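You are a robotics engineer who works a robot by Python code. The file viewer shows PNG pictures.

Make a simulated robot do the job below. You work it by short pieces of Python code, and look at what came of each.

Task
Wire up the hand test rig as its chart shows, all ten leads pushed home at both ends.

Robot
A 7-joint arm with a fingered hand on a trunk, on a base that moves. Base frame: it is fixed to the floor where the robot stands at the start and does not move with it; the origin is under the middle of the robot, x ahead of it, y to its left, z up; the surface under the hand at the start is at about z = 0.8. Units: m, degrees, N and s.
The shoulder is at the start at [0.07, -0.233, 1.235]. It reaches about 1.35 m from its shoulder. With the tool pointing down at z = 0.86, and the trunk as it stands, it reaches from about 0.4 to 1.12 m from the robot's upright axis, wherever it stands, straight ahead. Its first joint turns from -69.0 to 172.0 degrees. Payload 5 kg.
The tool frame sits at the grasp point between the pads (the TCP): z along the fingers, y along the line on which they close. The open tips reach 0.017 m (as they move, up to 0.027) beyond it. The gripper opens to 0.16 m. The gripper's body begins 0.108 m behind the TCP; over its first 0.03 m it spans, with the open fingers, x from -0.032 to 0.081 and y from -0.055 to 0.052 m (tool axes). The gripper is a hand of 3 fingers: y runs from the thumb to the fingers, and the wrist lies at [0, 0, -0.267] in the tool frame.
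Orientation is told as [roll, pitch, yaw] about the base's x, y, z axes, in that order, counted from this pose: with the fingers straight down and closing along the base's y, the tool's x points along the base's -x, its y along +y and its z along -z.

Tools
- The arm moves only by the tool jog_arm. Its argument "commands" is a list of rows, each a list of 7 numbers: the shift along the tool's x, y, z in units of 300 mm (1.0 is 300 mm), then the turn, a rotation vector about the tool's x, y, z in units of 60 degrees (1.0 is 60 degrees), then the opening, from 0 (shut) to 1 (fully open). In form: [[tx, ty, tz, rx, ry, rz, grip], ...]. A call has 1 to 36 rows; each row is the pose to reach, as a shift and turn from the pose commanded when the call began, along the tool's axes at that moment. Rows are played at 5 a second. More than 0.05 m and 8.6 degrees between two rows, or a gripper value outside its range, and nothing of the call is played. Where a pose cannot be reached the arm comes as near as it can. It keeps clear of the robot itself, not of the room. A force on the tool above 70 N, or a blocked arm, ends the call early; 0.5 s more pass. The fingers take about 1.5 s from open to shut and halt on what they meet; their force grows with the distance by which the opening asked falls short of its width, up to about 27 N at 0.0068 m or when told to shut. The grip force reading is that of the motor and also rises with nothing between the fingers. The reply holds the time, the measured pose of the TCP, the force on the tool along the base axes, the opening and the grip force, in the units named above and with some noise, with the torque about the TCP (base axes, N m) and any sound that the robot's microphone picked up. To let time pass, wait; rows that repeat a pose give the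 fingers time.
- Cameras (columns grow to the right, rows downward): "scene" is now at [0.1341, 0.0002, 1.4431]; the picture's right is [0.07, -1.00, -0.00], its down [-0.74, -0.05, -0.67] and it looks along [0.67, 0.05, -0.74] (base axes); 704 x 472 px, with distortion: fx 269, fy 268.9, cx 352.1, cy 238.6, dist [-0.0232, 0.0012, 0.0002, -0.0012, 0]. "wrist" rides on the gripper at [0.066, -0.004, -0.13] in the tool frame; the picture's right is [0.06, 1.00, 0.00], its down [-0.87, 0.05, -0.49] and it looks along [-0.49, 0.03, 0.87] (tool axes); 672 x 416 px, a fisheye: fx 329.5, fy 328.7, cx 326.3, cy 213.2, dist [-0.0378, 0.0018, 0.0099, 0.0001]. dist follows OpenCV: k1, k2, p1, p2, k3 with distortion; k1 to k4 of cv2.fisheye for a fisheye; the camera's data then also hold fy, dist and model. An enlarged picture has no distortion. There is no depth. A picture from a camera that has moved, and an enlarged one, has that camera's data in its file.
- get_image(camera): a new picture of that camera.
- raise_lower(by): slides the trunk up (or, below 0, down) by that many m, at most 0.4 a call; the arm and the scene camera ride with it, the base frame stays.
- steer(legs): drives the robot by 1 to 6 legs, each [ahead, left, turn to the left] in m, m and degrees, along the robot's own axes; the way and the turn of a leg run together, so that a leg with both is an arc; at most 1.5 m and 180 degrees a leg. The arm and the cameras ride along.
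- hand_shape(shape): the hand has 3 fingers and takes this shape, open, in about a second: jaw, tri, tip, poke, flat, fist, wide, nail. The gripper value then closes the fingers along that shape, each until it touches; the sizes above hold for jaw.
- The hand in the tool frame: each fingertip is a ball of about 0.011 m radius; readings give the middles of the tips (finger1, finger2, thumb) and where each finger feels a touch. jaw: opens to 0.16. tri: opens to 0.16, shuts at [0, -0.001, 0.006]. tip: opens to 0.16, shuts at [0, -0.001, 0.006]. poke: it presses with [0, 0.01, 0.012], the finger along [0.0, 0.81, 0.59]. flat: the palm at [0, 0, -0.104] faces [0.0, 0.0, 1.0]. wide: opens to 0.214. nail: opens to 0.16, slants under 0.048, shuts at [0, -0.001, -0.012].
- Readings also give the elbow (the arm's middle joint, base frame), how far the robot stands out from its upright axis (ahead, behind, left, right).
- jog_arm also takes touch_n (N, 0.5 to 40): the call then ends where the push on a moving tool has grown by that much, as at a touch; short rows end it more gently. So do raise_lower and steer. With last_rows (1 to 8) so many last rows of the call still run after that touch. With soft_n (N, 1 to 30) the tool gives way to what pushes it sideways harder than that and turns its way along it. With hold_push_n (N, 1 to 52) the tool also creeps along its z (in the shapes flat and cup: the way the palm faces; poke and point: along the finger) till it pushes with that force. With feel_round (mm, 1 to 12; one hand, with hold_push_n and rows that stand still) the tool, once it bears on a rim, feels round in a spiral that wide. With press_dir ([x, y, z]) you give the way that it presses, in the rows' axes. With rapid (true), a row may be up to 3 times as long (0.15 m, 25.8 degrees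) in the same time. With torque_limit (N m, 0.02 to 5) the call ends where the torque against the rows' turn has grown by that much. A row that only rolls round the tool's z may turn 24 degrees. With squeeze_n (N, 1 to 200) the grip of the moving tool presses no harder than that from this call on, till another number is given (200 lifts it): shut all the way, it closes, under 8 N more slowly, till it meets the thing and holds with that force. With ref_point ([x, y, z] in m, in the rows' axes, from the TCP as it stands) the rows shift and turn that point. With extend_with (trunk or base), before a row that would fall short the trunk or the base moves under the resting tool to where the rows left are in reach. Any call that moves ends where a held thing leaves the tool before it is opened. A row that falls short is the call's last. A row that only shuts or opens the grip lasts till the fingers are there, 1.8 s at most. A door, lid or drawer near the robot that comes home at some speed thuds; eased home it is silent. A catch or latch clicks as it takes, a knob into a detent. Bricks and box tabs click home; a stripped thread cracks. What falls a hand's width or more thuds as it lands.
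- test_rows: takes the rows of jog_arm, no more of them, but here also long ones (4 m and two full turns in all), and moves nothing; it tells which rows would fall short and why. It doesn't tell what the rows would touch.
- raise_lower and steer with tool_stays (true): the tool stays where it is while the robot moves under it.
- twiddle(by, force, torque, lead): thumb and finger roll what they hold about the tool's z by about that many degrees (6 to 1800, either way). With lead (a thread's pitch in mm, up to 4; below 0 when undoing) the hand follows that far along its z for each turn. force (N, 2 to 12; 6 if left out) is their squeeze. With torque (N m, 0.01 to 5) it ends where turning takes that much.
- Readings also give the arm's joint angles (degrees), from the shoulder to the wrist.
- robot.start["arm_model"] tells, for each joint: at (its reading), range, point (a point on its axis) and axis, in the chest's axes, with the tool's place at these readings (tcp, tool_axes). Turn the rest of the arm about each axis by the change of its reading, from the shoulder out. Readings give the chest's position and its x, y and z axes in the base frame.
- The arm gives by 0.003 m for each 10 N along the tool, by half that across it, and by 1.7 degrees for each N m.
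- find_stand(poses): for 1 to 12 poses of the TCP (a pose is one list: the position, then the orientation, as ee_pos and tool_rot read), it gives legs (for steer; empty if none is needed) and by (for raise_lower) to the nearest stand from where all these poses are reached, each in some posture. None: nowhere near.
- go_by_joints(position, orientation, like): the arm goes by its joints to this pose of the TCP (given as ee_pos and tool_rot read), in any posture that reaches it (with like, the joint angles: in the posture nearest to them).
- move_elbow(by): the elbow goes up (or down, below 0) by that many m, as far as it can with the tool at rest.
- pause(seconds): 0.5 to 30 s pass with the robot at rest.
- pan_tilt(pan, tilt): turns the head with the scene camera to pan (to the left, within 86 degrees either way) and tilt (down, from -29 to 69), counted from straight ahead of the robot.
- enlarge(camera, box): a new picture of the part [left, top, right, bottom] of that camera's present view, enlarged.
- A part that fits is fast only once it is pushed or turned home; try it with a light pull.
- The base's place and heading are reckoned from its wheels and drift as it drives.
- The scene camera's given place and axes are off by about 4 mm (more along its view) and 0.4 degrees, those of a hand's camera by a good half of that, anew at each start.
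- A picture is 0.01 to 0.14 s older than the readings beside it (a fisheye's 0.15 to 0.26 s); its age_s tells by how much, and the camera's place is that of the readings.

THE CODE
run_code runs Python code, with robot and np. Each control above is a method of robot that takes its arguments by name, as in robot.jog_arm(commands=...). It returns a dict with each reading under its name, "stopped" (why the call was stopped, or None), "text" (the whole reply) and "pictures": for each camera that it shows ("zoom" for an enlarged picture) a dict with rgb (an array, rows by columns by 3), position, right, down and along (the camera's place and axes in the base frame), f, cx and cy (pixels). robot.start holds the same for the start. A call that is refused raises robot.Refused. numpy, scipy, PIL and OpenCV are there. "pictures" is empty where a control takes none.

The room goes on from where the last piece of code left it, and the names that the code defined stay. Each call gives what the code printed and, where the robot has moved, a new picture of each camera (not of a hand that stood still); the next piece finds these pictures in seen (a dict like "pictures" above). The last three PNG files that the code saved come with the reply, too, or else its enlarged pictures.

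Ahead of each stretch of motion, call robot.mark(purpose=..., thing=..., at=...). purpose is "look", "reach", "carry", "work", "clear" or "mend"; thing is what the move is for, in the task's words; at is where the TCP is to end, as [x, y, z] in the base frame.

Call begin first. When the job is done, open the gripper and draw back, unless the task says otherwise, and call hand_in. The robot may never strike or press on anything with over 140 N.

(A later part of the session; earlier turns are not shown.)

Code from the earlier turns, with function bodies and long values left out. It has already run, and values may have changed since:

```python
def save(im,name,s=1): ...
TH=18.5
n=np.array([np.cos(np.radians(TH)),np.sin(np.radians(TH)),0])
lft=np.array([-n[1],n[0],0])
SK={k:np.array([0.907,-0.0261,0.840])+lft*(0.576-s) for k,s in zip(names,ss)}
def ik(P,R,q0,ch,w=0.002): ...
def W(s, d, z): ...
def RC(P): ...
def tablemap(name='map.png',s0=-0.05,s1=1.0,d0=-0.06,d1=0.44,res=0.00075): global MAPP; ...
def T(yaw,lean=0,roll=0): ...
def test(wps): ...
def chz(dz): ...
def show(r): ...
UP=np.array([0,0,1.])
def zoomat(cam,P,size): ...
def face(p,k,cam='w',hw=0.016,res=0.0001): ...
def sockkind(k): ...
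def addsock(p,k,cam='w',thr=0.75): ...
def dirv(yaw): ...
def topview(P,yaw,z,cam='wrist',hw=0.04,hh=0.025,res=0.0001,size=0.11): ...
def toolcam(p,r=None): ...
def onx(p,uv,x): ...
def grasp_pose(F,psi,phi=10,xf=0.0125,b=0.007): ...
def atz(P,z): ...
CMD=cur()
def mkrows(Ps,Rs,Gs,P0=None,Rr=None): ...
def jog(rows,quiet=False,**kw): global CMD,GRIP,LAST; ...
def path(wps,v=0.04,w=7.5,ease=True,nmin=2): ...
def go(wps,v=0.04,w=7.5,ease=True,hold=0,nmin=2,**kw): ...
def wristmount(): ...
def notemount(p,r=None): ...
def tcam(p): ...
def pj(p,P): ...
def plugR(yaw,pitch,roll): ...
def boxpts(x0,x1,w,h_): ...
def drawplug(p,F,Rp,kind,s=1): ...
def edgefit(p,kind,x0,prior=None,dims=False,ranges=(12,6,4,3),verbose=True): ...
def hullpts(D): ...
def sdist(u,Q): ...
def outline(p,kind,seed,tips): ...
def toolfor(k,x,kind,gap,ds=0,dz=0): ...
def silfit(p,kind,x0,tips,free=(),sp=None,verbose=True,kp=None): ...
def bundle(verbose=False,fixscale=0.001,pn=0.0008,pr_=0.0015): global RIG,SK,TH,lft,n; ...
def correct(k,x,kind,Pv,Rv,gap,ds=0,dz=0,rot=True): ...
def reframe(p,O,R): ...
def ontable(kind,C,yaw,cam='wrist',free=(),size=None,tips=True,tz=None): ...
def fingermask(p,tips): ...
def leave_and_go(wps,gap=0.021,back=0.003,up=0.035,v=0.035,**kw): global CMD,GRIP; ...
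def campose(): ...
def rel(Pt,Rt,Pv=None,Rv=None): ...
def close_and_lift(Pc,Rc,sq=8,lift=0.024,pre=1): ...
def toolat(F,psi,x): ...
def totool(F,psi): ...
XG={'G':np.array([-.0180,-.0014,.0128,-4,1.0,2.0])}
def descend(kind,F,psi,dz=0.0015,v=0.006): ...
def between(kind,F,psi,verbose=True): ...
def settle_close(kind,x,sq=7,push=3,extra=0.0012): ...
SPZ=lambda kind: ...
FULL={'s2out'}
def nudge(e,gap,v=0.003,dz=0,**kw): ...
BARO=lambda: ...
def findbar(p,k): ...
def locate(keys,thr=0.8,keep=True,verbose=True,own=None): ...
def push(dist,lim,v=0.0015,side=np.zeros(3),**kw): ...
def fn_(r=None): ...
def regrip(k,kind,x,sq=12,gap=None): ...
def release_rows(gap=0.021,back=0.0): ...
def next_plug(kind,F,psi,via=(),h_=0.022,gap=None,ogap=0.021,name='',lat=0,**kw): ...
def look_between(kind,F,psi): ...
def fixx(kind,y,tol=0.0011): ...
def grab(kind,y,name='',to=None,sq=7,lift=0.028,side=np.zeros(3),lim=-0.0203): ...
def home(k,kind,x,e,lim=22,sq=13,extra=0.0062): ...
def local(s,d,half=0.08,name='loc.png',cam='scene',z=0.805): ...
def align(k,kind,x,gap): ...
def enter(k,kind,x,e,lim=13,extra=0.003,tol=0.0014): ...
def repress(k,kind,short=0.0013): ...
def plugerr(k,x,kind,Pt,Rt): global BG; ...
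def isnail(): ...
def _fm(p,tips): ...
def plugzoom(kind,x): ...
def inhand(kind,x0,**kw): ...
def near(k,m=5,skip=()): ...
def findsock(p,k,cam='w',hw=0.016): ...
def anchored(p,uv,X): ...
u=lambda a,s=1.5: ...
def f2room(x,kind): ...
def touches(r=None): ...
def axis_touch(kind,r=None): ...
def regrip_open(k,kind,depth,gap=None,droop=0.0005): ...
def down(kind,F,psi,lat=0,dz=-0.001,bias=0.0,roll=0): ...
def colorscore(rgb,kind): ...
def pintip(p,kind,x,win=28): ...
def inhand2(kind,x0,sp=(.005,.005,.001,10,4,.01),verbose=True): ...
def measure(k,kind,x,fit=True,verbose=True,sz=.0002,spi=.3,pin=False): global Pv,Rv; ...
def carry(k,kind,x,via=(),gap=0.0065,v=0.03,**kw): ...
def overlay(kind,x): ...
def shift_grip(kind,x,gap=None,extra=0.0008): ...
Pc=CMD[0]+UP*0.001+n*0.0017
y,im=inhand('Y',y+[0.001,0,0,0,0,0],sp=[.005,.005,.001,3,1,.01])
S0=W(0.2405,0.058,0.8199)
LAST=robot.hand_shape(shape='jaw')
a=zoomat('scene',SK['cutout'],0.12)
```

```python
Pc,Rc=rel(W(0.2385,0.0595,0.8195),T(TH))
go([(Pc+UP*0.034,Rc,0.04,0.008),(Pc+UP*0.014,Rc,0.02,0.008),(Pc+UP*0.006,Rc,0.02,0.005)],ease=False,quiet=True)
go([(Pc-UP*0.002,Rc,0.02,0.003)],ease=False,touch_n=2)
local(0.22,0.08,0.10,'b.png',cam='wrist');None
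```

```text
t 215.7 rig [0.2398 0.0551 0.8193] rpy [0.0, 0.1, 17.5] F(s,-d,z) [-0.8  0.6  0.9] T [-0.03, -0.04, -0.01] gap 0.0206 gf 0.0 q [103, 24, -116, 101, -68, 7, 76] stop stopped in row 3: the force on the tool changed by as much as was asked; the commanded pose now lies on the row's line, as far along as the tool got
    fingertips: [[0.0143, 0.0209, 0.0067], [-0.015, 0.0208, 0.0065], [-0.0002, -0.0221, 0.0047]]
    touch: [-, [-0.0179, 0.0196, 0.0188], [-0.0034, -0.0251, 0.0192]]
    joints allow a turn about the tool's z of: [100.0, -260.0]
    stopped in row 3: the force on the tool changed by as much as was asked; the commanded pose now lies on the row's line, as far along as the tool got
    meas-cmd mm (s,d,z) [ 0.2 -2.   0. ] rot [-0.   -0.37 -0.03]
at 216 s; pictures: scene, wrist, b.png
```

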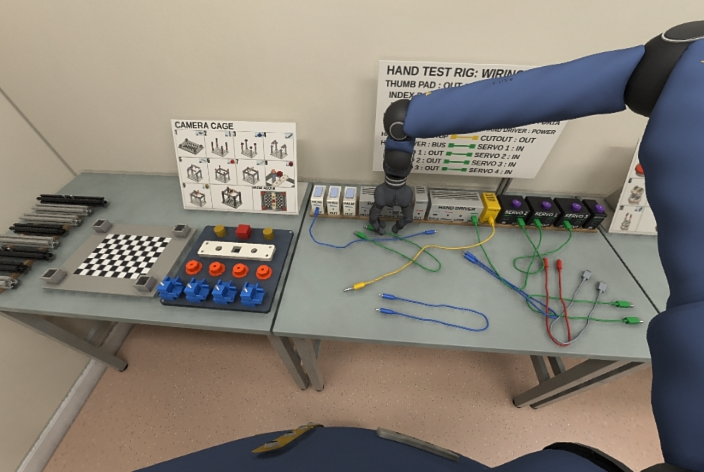

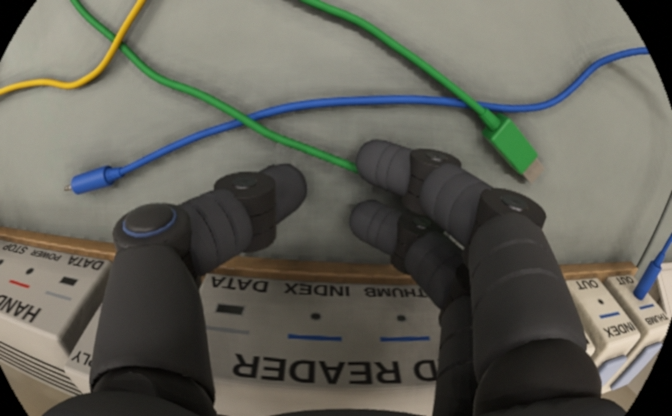

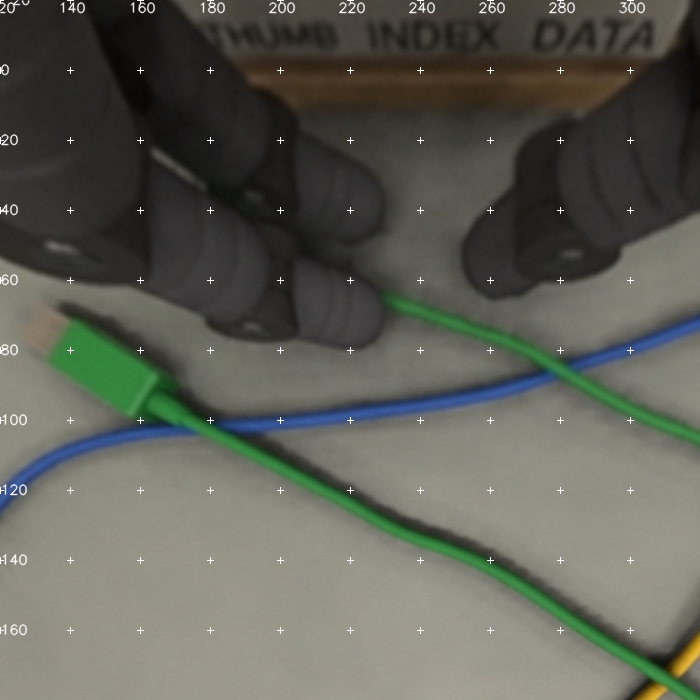

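```python
robot.mark(purpose='work',thing='sweep the green and blue cords clear of the rig',at=list(CMD[0]-n*0.065))
go([(CMD[0]+UP*0.0008-n*0.004,CMD[1],None,0.004),(CMD[0]+UP*0.0008-n*0.066,CMD[1],None,0.005)],ease=False,touch_n=5)
local(0.24,0.11,0.16,'b.png');None
```

```text
t 219.2 rig [0.2394 0.1259 0.8184] rpy [0.0, 0.1, 17.5] F(s,-d,z) [ 0.2  0.4 -0.4] T [0.01, 0.03, -0.03] gap 0.0207 gf 0.1 q [103, 26, -115, 111, -68, 4, 84] stop None
    fingertips: [[0.0143, 0.0209, 0.0067], [-0.015, 0.0208, 0.0065], [-0.0002, -0.0221, 0.0047]]
    joints allow a turn about the tool's z of: [90.0, -260.0]
    meas-cmd mm (s,d,z) [-0.2  2.8 -1.7] rot [-0.   -0.37 -0.03]
at 220 s; pictures: scene, wrist, b.png
```

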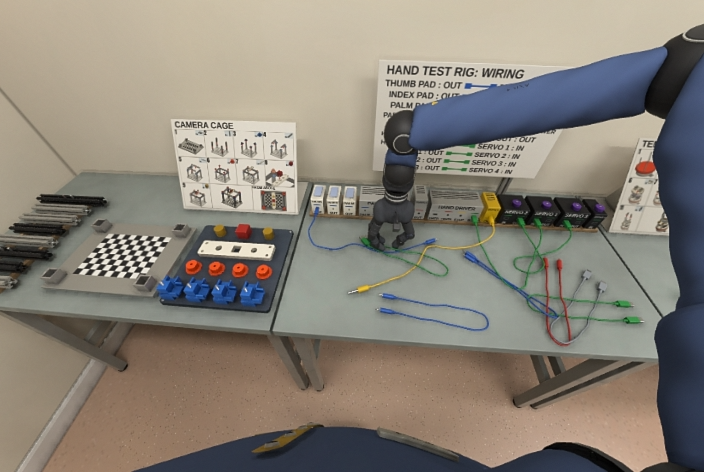

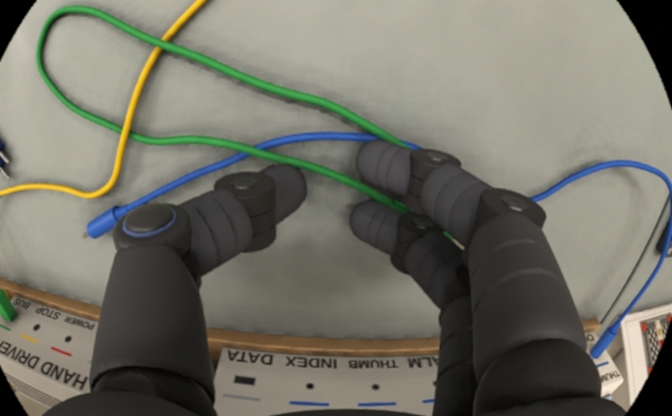

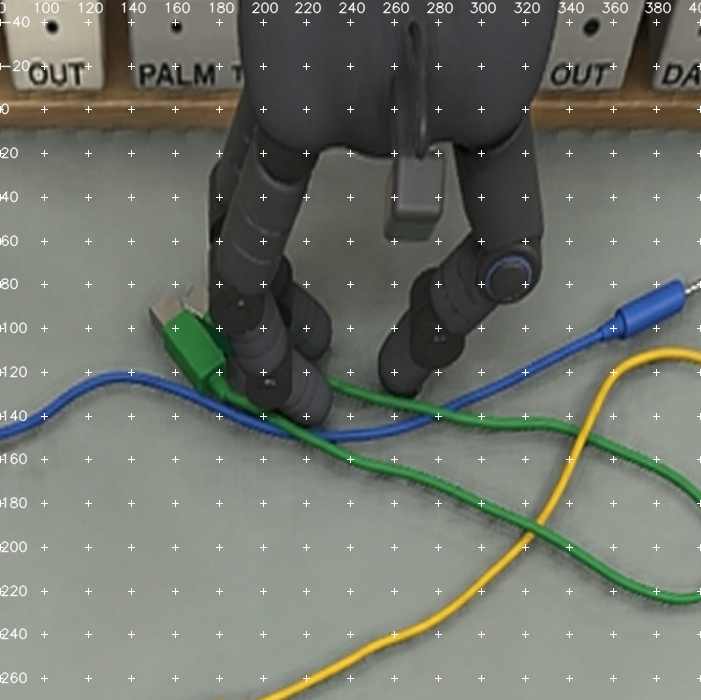

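```python
robot.mark(purpose='mend',thing='part the two green plugs',at=list(CMD[0]+n*0.052-lft*0.02))
go([(CMD[0]+n*0.014+UP*0.0003,CMD[1],None,0.005),(CMD[0]+n*0.050-lft*0.022+UP*0.0003,CMD[1],None,0.005)],ease=False,touch_n=5)
local(0.22,0.10,0.13,'b.png');None
```

```text
t 222.6 rig [0.2623 0.0748 0.8195] rpy [0.0, 0.2, 17.5] F(s,-d,z) [0.5 0.8 0. ] T [-0.04, -0.02, 0.01] gap 0.0207 gf 0.1 q [104, 27, -116, 105, -68, 6, 77] stop None
    fingertips: [[0.0143, 0.0209, 0.0067], [-0.015, 0.0208, 0.0065], [-0.0002, -0.0221, 0.0047]]
    joints allow a turn about the tool's z of: [100.0, -260.0]
    meas-cmd mm (s,d,z) [ 0.7  1.7 -0.9] rot [-0.03 -0.27 -0.03]
at 223 s; pictures: scene, wrist, b.png
```

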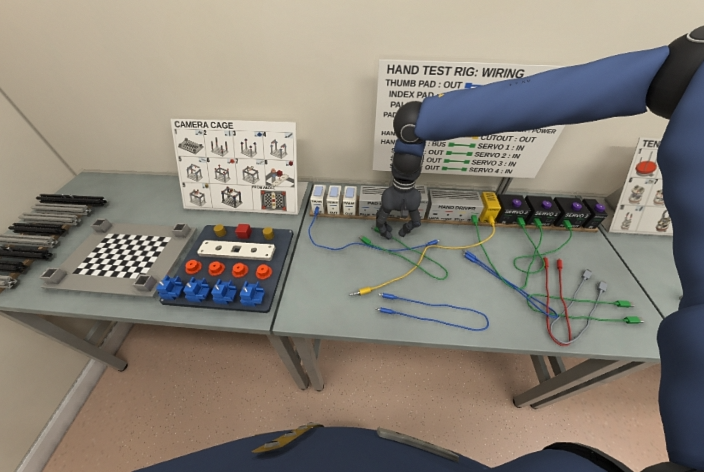

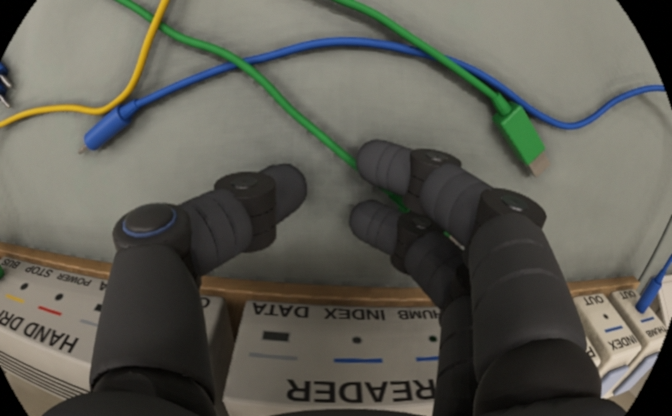

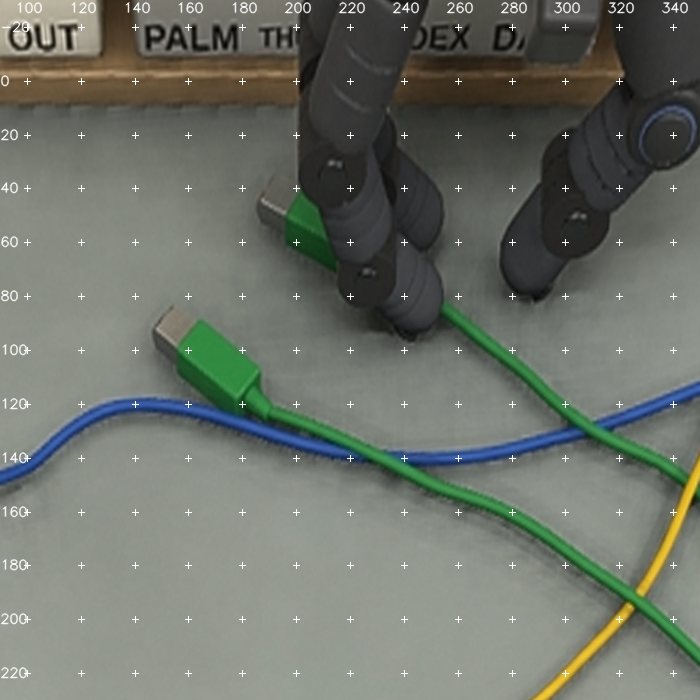

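```python
F,psi,im=ontable('G',W(0.171,0.108,0.806),TH+47)
G,RG=toolat(F,psi,XG['G']);G0=G+dirv(psi)*0.044
robot.mark(purpose='reach',thing='green lead plug',at=list(G))
Pc,Rc=rel(G0,RG)
go([(CMD[0]+UP*0.022-n*0.002,CMD[1],None,0.012),(Pc+UP*0.03-n*0.012-lft*0.02,Rc,0.028),(Pc+UP*0.010,Rc,0.028,0.01)],v=0.025)
F,psi,im=ontable('G',F-dirv(psi)*.0148,psi);save(im,'a.png');local(0.16,0.10,0.08,'b.png',cam='wrist');None
```

```text
G wrist F rig [0.1581 0.1001 0.8066] yaw 67.2 []
t 226.8 rig [0.1376 0.0838 0.8288] rpy [-2.0, -0.7, 70.7] F(s,-d,z) [-0.5 -0.3  1.4] T [-0.03, 0.02, 0.02] gap 0.028 gf 0.0 q [106, 14, -118, 102, -64, 8, 34] stop None
    fingertips: [[0.0151, 0.0245, 0.006], [-0.0148, 0.0238, 0.007], [0.0003, -0.0257, 0.0057]]
    joints allow a turn about the tool's z of: [140.0, -210.0]
    meas-cmd mm (s,d,z) [-0.4  0.4 -2. ] rot [ 0.05 -0.14 -0.4 ]
G wrist F rig [0.1564 0.1005 0.8065] yaw 67.4 []
at 227 s; pictures: scene, wrist, a.png, b.png
```

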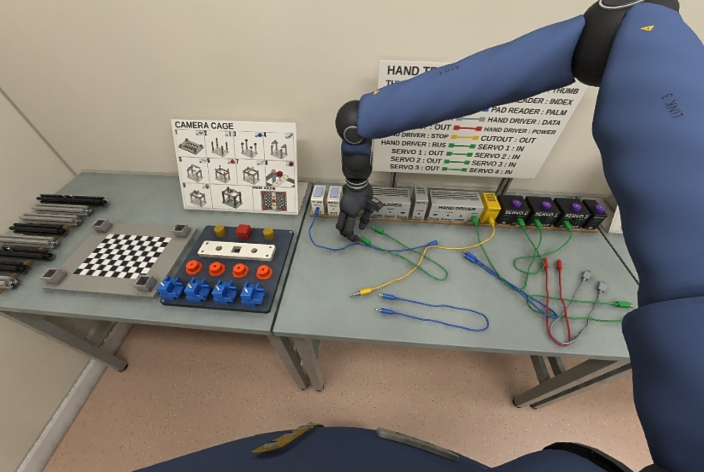

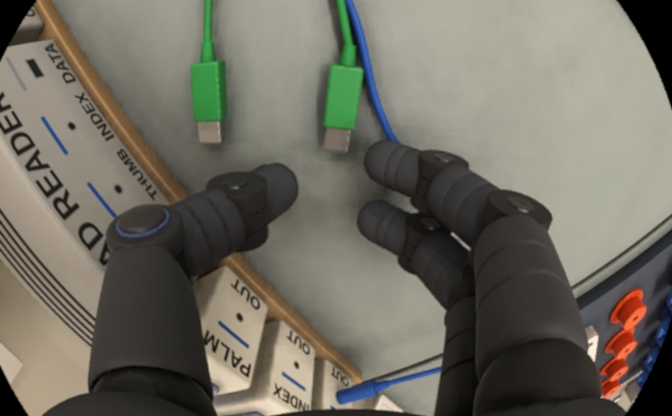

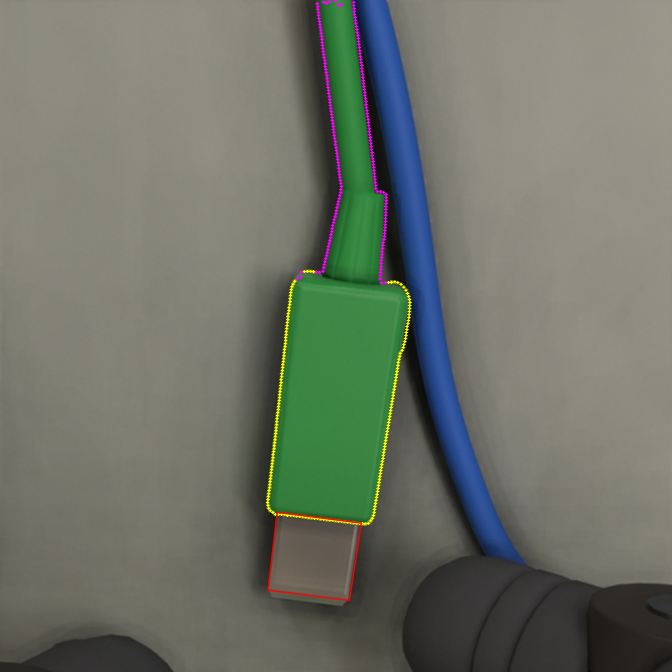

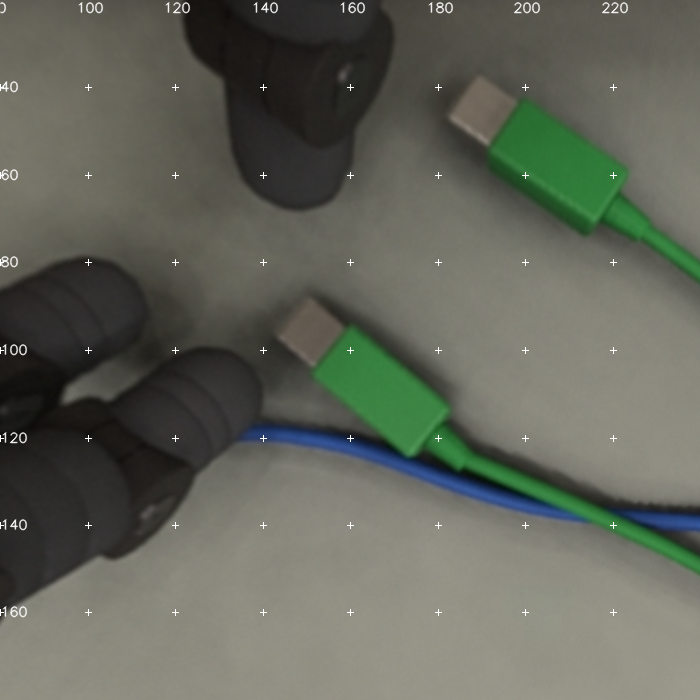

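```python
G,RG=toolat(F,psi,XG['G']);Pg,Rg=rel(G,RG);P0,_=rel(atz(W(0.1365,0.0795,0.82),G[2]),RG)
go([(P0+UP*0.005,Rg,None,0.004),(P0-UP*0.002,Rg,None,0.003)],ease=False,touch_n=2)
zt=CMD[0][2]+0.0008
go([(atz(CMD[0]+(Pg-CMD[0])*0.08,zt),Rg,None,0.004),(atz(Pg+np.cross(UP,dirv(psi))*0.002,zt),Rg,None,0.005)],ease=False,touch_n=5)
y,im=inhand('G',XG['G']+[0,0.003,0,0,0,0],sp=[.008,.008,.0004,12,.5,.5]);save(im,'a.png')
```

```text
t 228.3 rig [0.1376 0.0804 0.8203] rpy [-2.0, -0.8, 71.6] F(s,-d,z) [ 0.1 -0.4  0.8] T [-0.01, 0.03, 0.01] gap 0.0283 gf 0.2 q [105, 14, -118, 102, -64, 7, 33] stop stopped in row 4: the force on the tool changed by as much as was asked; the commanded pose now lies on the row's line, as far along as the tool got
    fingertips: [[0.0151, 0.0245, 0.006], [-0.0148, 0.0242, 0.0058], [0.0003, -0.0257, 0.0057]]
    touch: [[0.0208, 0.0218, 0.0181], -, -]
    joints allow a turn about the tool's z of: [140.0, -210.0]
    stopped in row 4: the force on the tool changed by as much as was asked; the commanded pose now lies on the row's line, as far along as the tool got
    meas-cmd mm (s,d,z) [ 0.1  0.9 -0.1] rot [-0.08  0.   -0.15]
t 230.9 rig [0.1698 0.1115 0.8208] rpy [-2.0, -0.9, 71.6] F(s,-d,z) [0.2 0.6 0.3] T [-0.04, 0.0, 0.03] gap 0.0277 gf 0.0 q [106, 18, -118, 108, -64, 5, 35] stop None
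    fingertips: [[0.0151, 0.0245, 0.006], [-0.0148, 0.0242, 0.0058], [0.0003, -0.0257, 0.0057]]
    joints allow a turn about the tool's z of: [140.0, -210.0]
    meas-cmd mm (s,d,z) [ 0.4 -2.1 -0.4] rot [ 0.01 -0.03 -0.15]
fit F mm [-13.05  -1.88  13.82] ypr [-1.9  0.9  1.8] sd [0.12 0.05 0.22 0.1  0.47 0.37] n 308 med px 0.40 {}
at 231 s; pictures: scene, wrist, a.png
```

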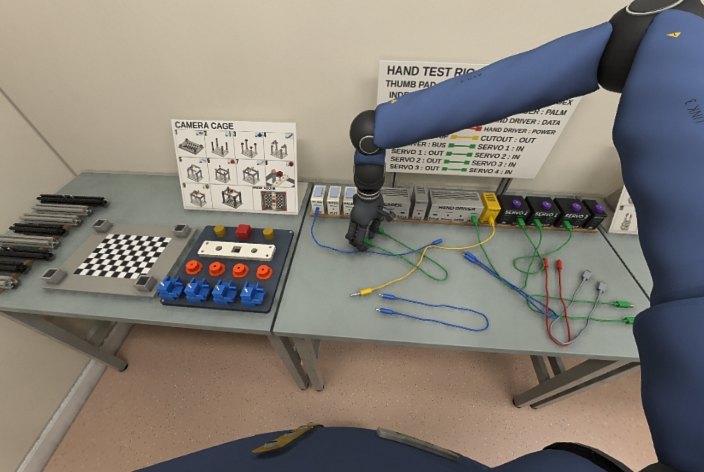

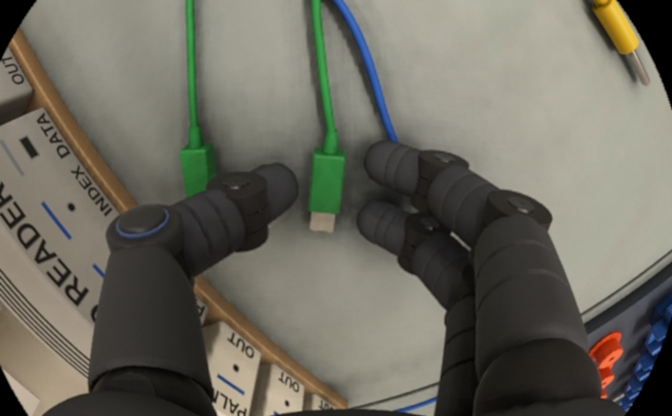

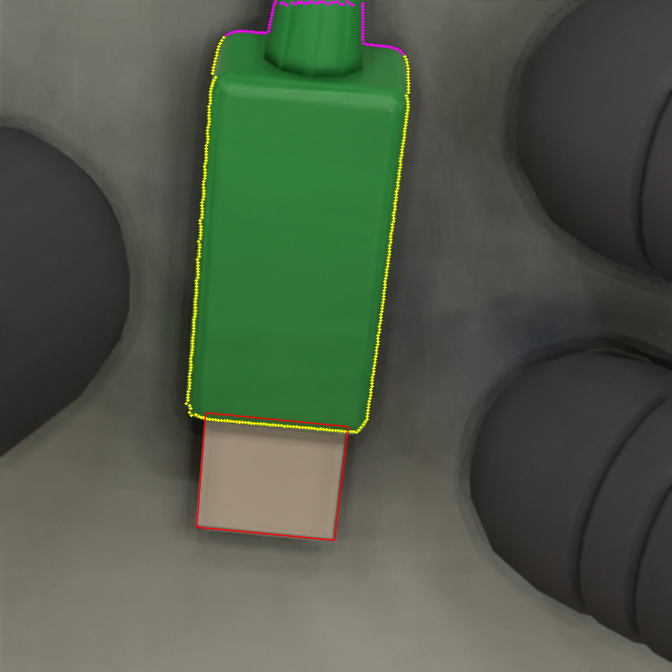

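```python
y=fixx('G',y)
y1,im=grab('G',y,'green lead plug to SERVO 1 OUT','s1out');save(im,'a.png');local(0.30,0.13,0.17,'b.png');None
```

```text
fit F mm [-17.4   -2.6   13.29] ypr [-1.9  1.   1.8] sd [0.13 0.04 0.22 0.1  0.2  0.19] n 301 med px 0.45 {}
t 233.1 rig [0.1728 0.1164 0.8186] rpy [-2.0, -0.9, 71.6] F(s,-d,z) [-0.3 -0.2  2.7] T [0.02, 0.02, 0.01] gap 0.01 gf 6.8 q [106, 18, -118, 109, -64, 4, 35] stop None
    mean force: [0.1, 0.47, 2.23]
    fingertips: [[0.0148, 0.0146, 0.0056], [-0.0147, 0.0148, 0.0079], [0.0007, -0.0174, 0.0051]]
    touch: [[0.0141, 0.0091, 0.0105], [-0.0139, 0.0083, 0.0098], [0.0004, -0.008, 0.0075]]
    joints allow a turn about the tool's z of: [140.0, -210.0]
    meas-cmd mm (s,d,z) [0. 0. 0.] rot [0. 0. 0.]
fit F mm [-18.08  -0.08  13.29] ypr [-0.5  1.3  1.2] sd [0.22 0.1  0.37 0.21 0.93 0.83] n 120 med px 0.38 {}
t 234.6 rig [0.1729 0.1182 0.845 ] rpy [-2.0, -0.9, 71.6] F(s,-d,z) [ 0.5 -0.1  0. ] T [0.0, -0.01, -0.06] gap 0.0098 gf 7.0 q [107, 18, -117, 109, -65, 6, 35] stop None
    fingertips: [[0.0148, 0.0146, 0.0056], [-0.0147, 0.0145, 0.0055], [0.0007, -0.0174, 0.0051]]
    touch: [[0.0112, 0.0071, 0.0069], [-0.0149, 0.0072, 0.0067], [0.0005, -0.0079, 0.0066]]
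    joints allow a turn about the tool's z of: [140.0, -210.0]
    meas-cmd mm (s,d,z) [ 0.1  1.8 -1.6] rot [0. 0. 0.]
fit F mm [-18.21  -0.55  13.49] ypr [-2.   1.5  0.7] sd [0.2  0.09 0.35 0.18 0.9  0.75] n 123 med px 0.32 {}
at 235 s; pictures: scene, wrist, a.png, b.png
```

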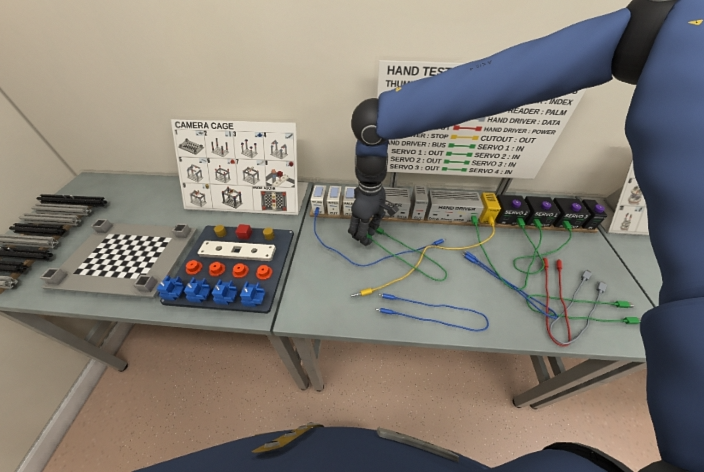

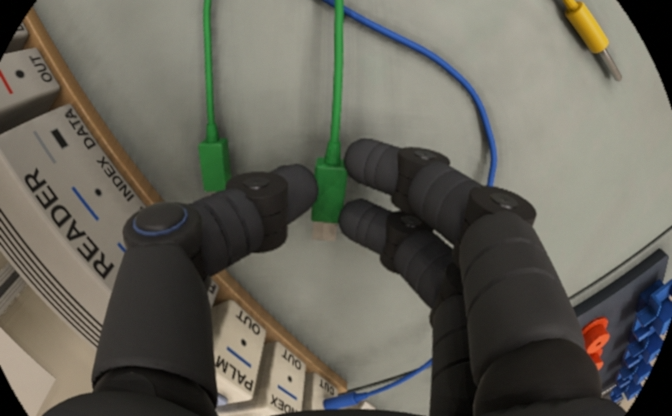

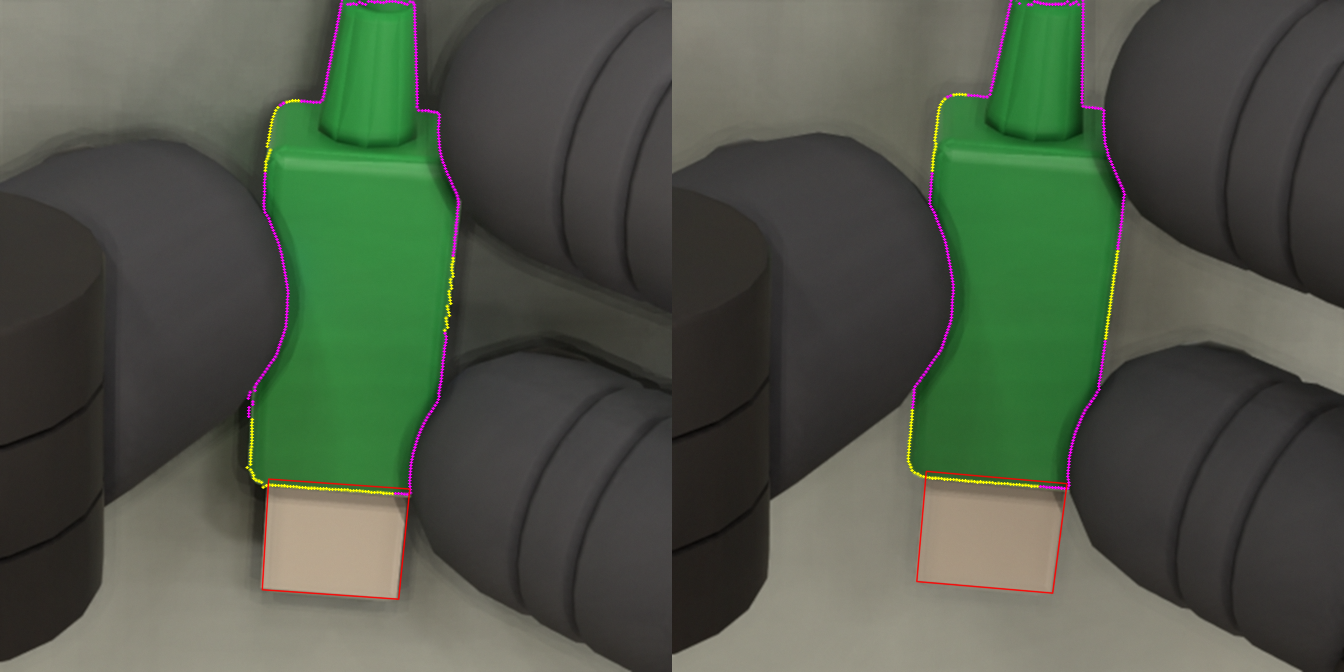

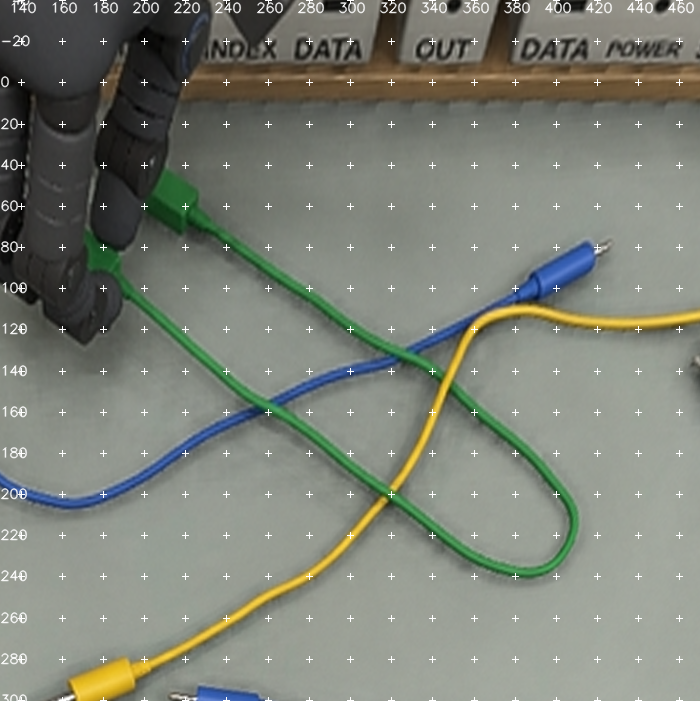

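```python
x,e,im=carry('s1out','G',y1,via=[(W(0.21,0.17,0.88),T(62),None,0.025),(W(0.40,0.265,0.895),T(35),None),(W(0.68,0.245,0.895),T(15),None),(W(0.762,0.13,0.875),T(18),None,0.025)],v=0.035)
save(im,'a.png');tablemap();None
```

```text
t 238.2 rig [0.5683 0.2743 0.8933] rpy [0.3, -0.2, 20.5] F(s,-d,z) [-0.8  0.1  0.1] T [0.01, 0.03, -0.03] gap 0.0 gf 4.4 q [120, 67, -123, 133, -78, 4, 60] stop stopped in row 16: the held thing left the tool; the commanded pose is now the measured one
    fingertips: [[0.0152, 0.0082, 0.0068], [-0.015, 0.0075, 0.007], [0.0003, -0.0095, 0.0047]]
    joints allow a turn about the tool's z of: [110.0, -230.0]
    stopped in row 16: the held thing left the tool; the commanded pose is now the measured one
    meas-cmd mm (s,d,z) [0. 0. 0.] rot [0. 0. 0.]
Traceback (most recent call last):
  File "code120", line 2, in <module>
    save(im,'a.png');tablemap();None
    ~~~~^^^^^^^^^^^^
  File "code3", line 56, in save
    Image.fromarray(im).save(name)
    ~~~~~~~~~~~~~~~^^^^
TypeError: Cannot handle this data type: (1, 1), |O
at 238 s; pictures: scene, wrist
```

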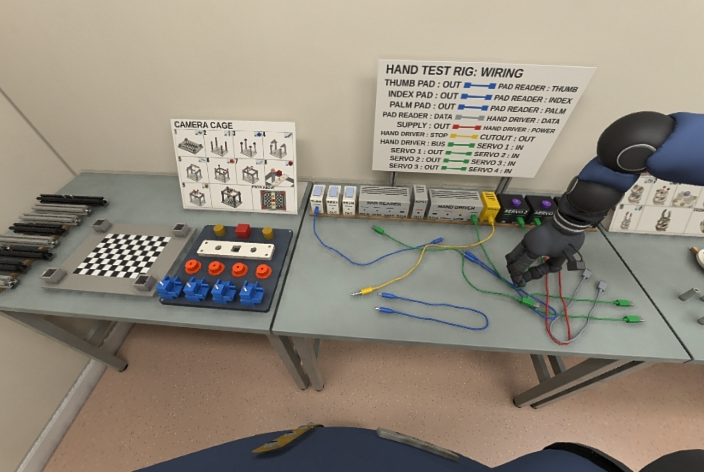

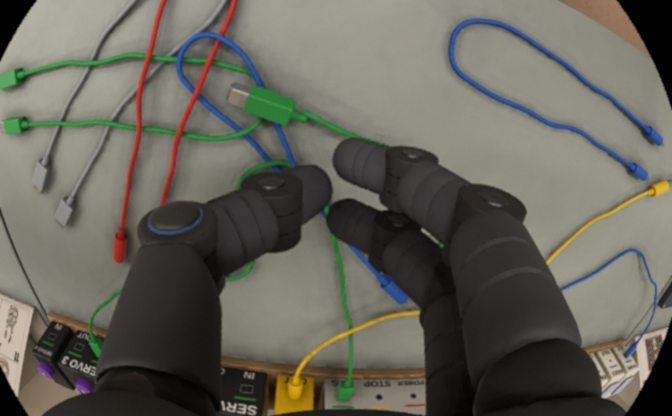

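```python
tablemap();local(0.60,0.29,0.09,'b.png',cam='wrist');save(zoomat('wrist',W(0.615,0.29,0.81),0.11),'a.png')
```

```text
at 239 s; pictures: map.png, b.png, a.png
```

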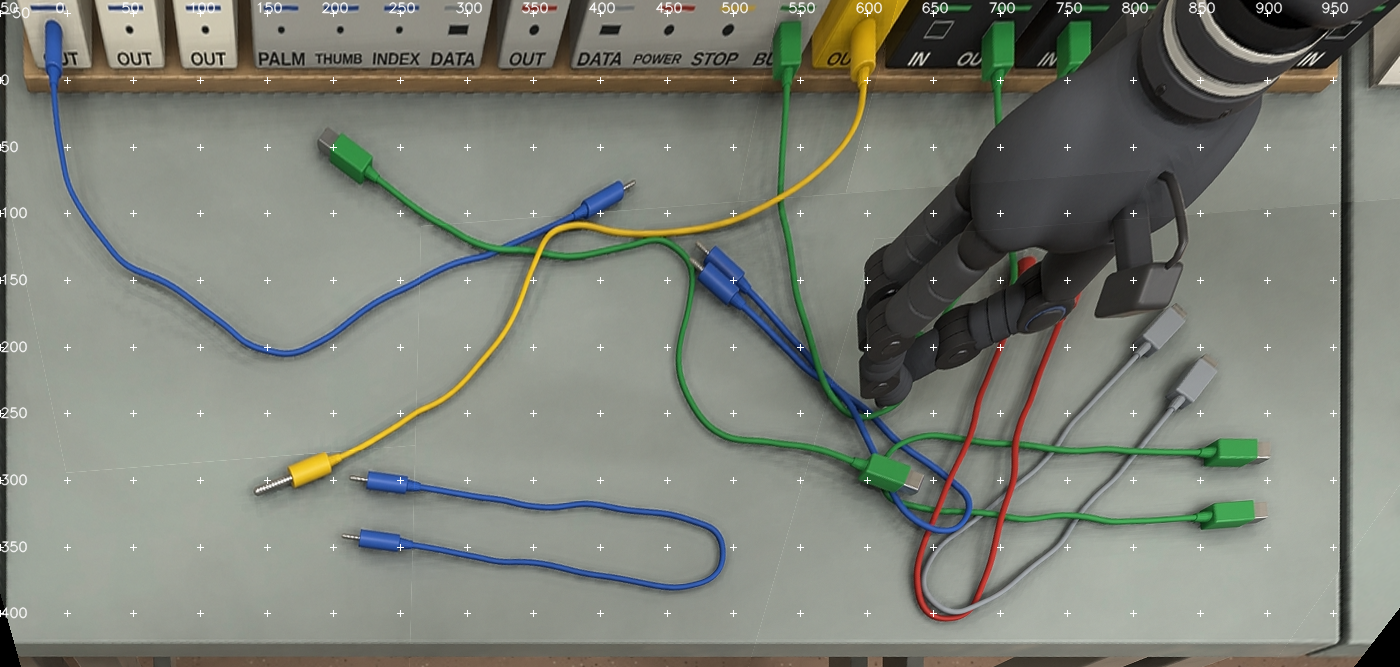

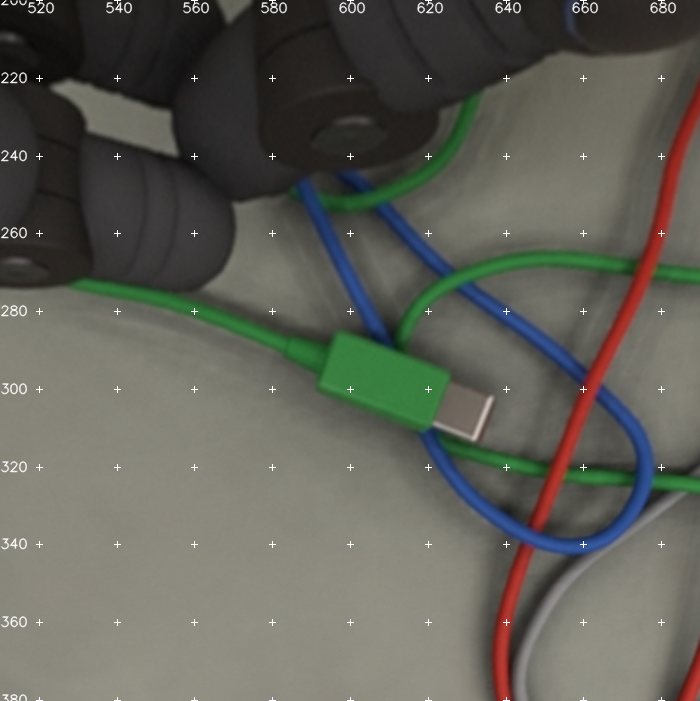

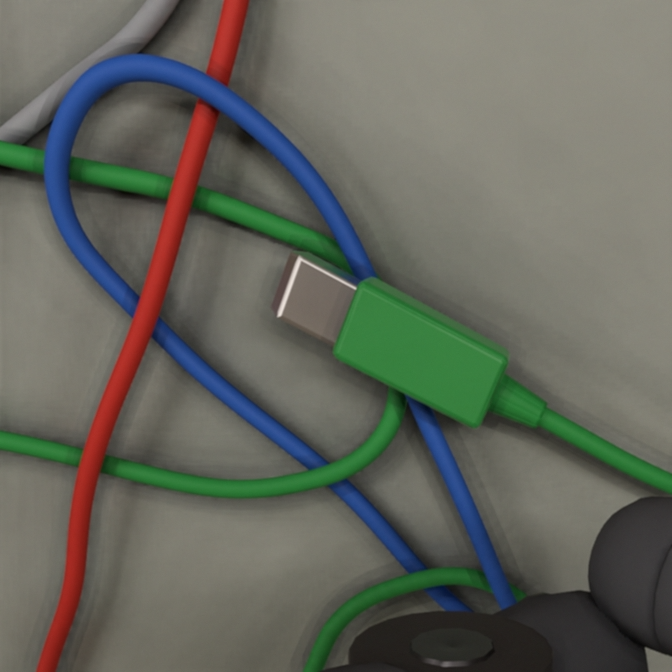

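```python
def sweep(S,yaw,delta,gap=0.02,via=(),thing='',lead=0.004):
    Pc,Rc=rel(S,T(yaw))
    go(list(via)+[(Pc+UP*0.022,Rc,gap),(Pc+UP*0.006,Rc,gap,0.008)],v=0.02,quiet=True)
    go([(Pc-UP*0.003,Rc,gap,0.003)],ease=False,touch_n=2)
    u=delta/np.linalg.norm(delta)
    go([(CMD[0]+UP*0.0008+u*lead,CMD[1],None,0.004),(CMD[0]+UP*0.0008+delta,CMD[1],None,0.005)],ease=False,touch_n=5)
robot.mark(purpose='mend',thing='green lead plug that fell on other cords',at=list(W(0.523,0.317,0.82)))
sweep(W(0.558,0.273,0.8195),TH-3,lft*0.035-n*0.048)
local(0.56,0.32,0.10,'b.png');None
```

```text
t 241.8 rig [0.5581 0.2737 0.8186] rpy [-0.1, -0.3, 14.6] F(s,-d,z) [-0.2  0.7  0.9] T [0.03, -0.01, 0.0] gap 0.0204 gf 0.1 q [113, 65, -127, 131, -72, -3, 66] stop stopped in row 4: the force on the tool changed by as much as was asked; the commanded pose now lies on the row's line, as far along as the tool got
    fingertips: [[0.0146, 0.0198, 0.0058], [-0.0143, 0.0203, 0.0071], [0.0002, -0.0213, 0.0039]]
    touch: [-, [-0.0122, 0.0187, 0.0182], [0.0045, -0.0237, 0.0178]]
    joints allow a turn about the tool's z of: [100.0, -230.0]
    stopped in row 4: the force on the tool changed by as much as was asked; the commanded pose now lies on the row's line, as far along as the tool got
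    meas-cmd mm (s,d,z) [ 1.  -0.7  0. ] rot [ 0.06 -0.23  0.31]
t 245.6 rig [0.5221 0.3209 0.819 ] rpy [-0.1, -0.3, 14.6] F(s,-d,z) [-0.8 -0.4  2.9] T [0.08, 0.0, 0.0] gap 0.0212 gf 0.0 q [112, 63, -126, 138, -72, -6, 74] stop None
    fingertips: [[0.0146, 0.0198, 0.0058], [-0.0143, 0.0203, 0.0071], [-0.0002, -0.0219, 0.0043]]
    touch: [[0.0187, 0.018, 0.019], [-0.0129, 0.0178, 0.0194], -]
    joints allow a turn about the tool's z of: [90.0, -240.0]
    meas-cmd mm (s,d,z) [-0.1 -1.5 -0.4] rot [ 0.06 -0.23  0.31]
at 246 s; pictures: scene, wrist, b.png
```

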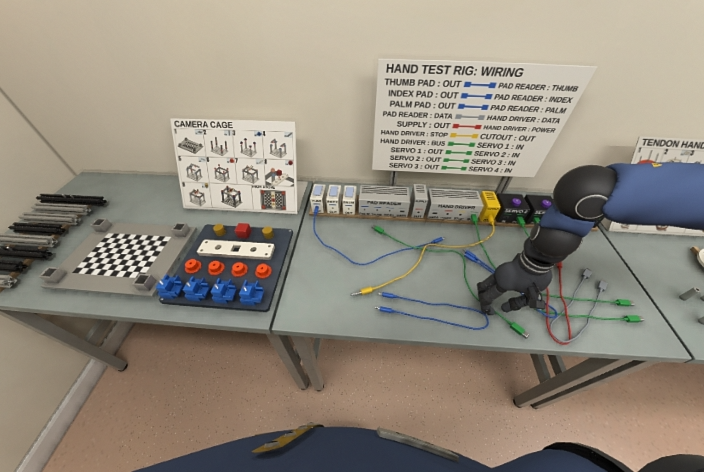

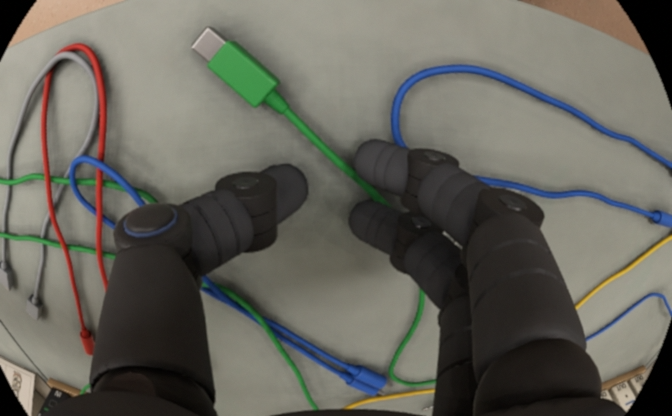

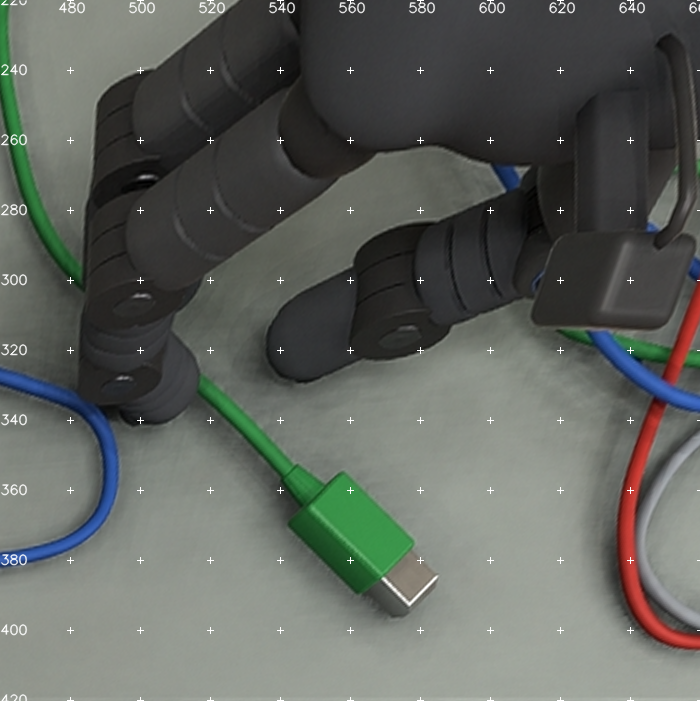

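```python
F,psi,im=ontable('G',W(0.560,0.373,0.806),-120);save(im,'a.png')
XG['G'][0]=-0.0168
G,RG=toolat(F,psi,XG['G'])
def test_path(wps):
    rows=mkrows([w[0] for w in wps],[w[1] for w in wps],[0.2]*len(wps));print(robot.test_rows(commands=rows)['text'])
for yy in (-116,-105,-95):
    test_path([(CMD[0]+UP*0.03,T(0)),(G+UP*0.03,T(-50)),(G+UP*0.02,T(yy)),(G,T(yy))])
```

```text
G wrist F rig [0.5701 0.383  0.8065] yaw -117.4 []
would fall short: row 3, 4 (row 3: joint 4, 7 at its end (1 is at the shoulder); short by 0.004 m and 28.0 degrees; another posture of the arm reaches the last pose; with extend_with the robot looks for a place from which the rows are in reach)
fingertips at the last pose, as now bent (base frame): [[0.576, -0.12, 0.812], [0.563, -0.147, 0.812], [0.531, -0.116, 0.814]]
would fall short: row 3, 4 (row 3: joint 4, 7 at its end (1 is at the shoulder); short by 0.003 m and 17.0 degrees; another posture of the arm reaches the last pose; with extend_with the robot looks for a place from which the rows are in reach)
fingertips at the last pose, as now bent (base frame): [[0.574, -0.116, 0.812], [0.567, -0.145, 0.812], [0.53, -0.12, 0.814]]
would fall short: row 3, 4 (row 3: joint 4, 7 at its end (1 is at the shoulder); short by 0.002 m and 7.0 degrees; the last pose is in reach with the trunk moved by 0.1 m; with extend_with the robot looks for a place from which the rows are in reach)
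fingertips at the last pose, as now bent (base frame): [[0.572, -0.112, 0.812], [0.57, -0.142, 0.812], [0.529, -0.123, 0.814]]
at 246 s; pictures: scene, wrist, a.png
```

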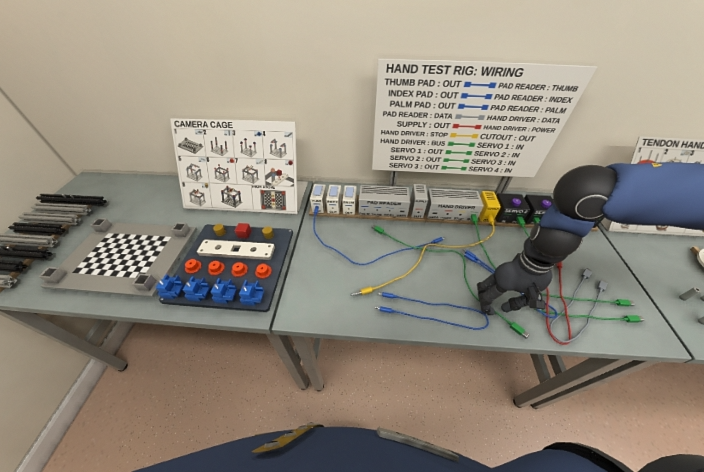

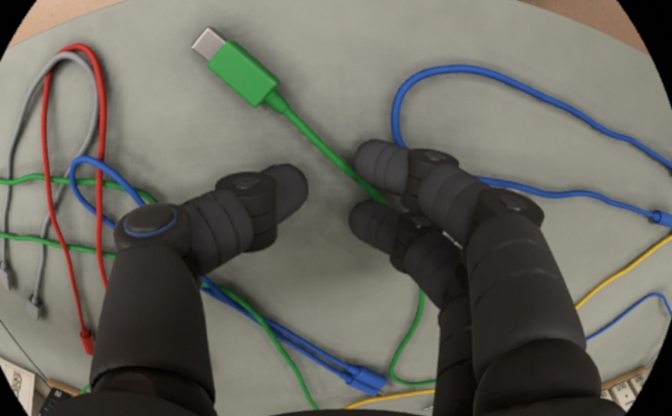

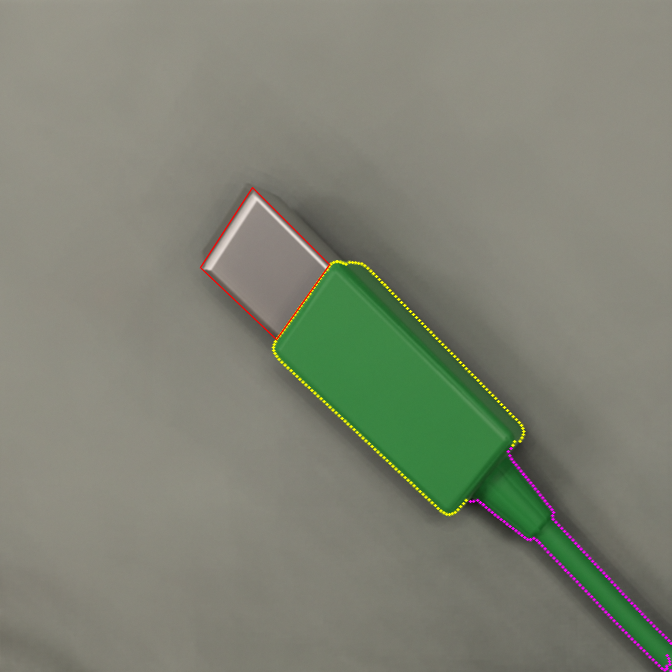

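```python
C=F-dirv(psi)*0.0148
for yy,sh in ((-84,0.0),(-84,0.008),(-80,0.008)):
    Gc=atz(C+n*sh,G[2]);Pc,Rc=rel(Gc,T(yy))
    print(yy,sh,test([(CMD[0]+UP*0.03,T(0)),(Pc+UP*0.03,T(-50)),(Pc+UP*0.02,Rc),(Pc,Rc)]))
    print(ik(Pc,Rc,np.array(LAST['joint angles'])+[0,0,0,0,0,0,90],LAST)[0].round())
```

```text
-84 0.0 every row is in reach
fingertips at the last pose, as now bent (base frame): [[0.566, -0.111, 0.813], [0.569, -0.14, 0.812], [0.525, -0.13, 0.814]]
[ 113.   73. -127.  142.  -75.   -7.  169.]
-84 0.008 every row is in reach
fingertips at the last pose, as now bent (base frame): [[0.573, -0.108, 0.813], [0.576, -0.138, 0.812], [0.533, -0.127, 0.814]]
[ 113.   72. -127.  141.  -75.   -7.  168.]
-80 0.008 every row is in reach
fingertips at the last pose, as now bent (base frame): [[0.572, -0.107, 0.813], [0.577, -0.136, 0.812], [0.533, -0.129, 0.814]]
[ 114.   72. -128.  141.  -75.   -7.  164.]
at 246 s; pictures: scene, wrist
```

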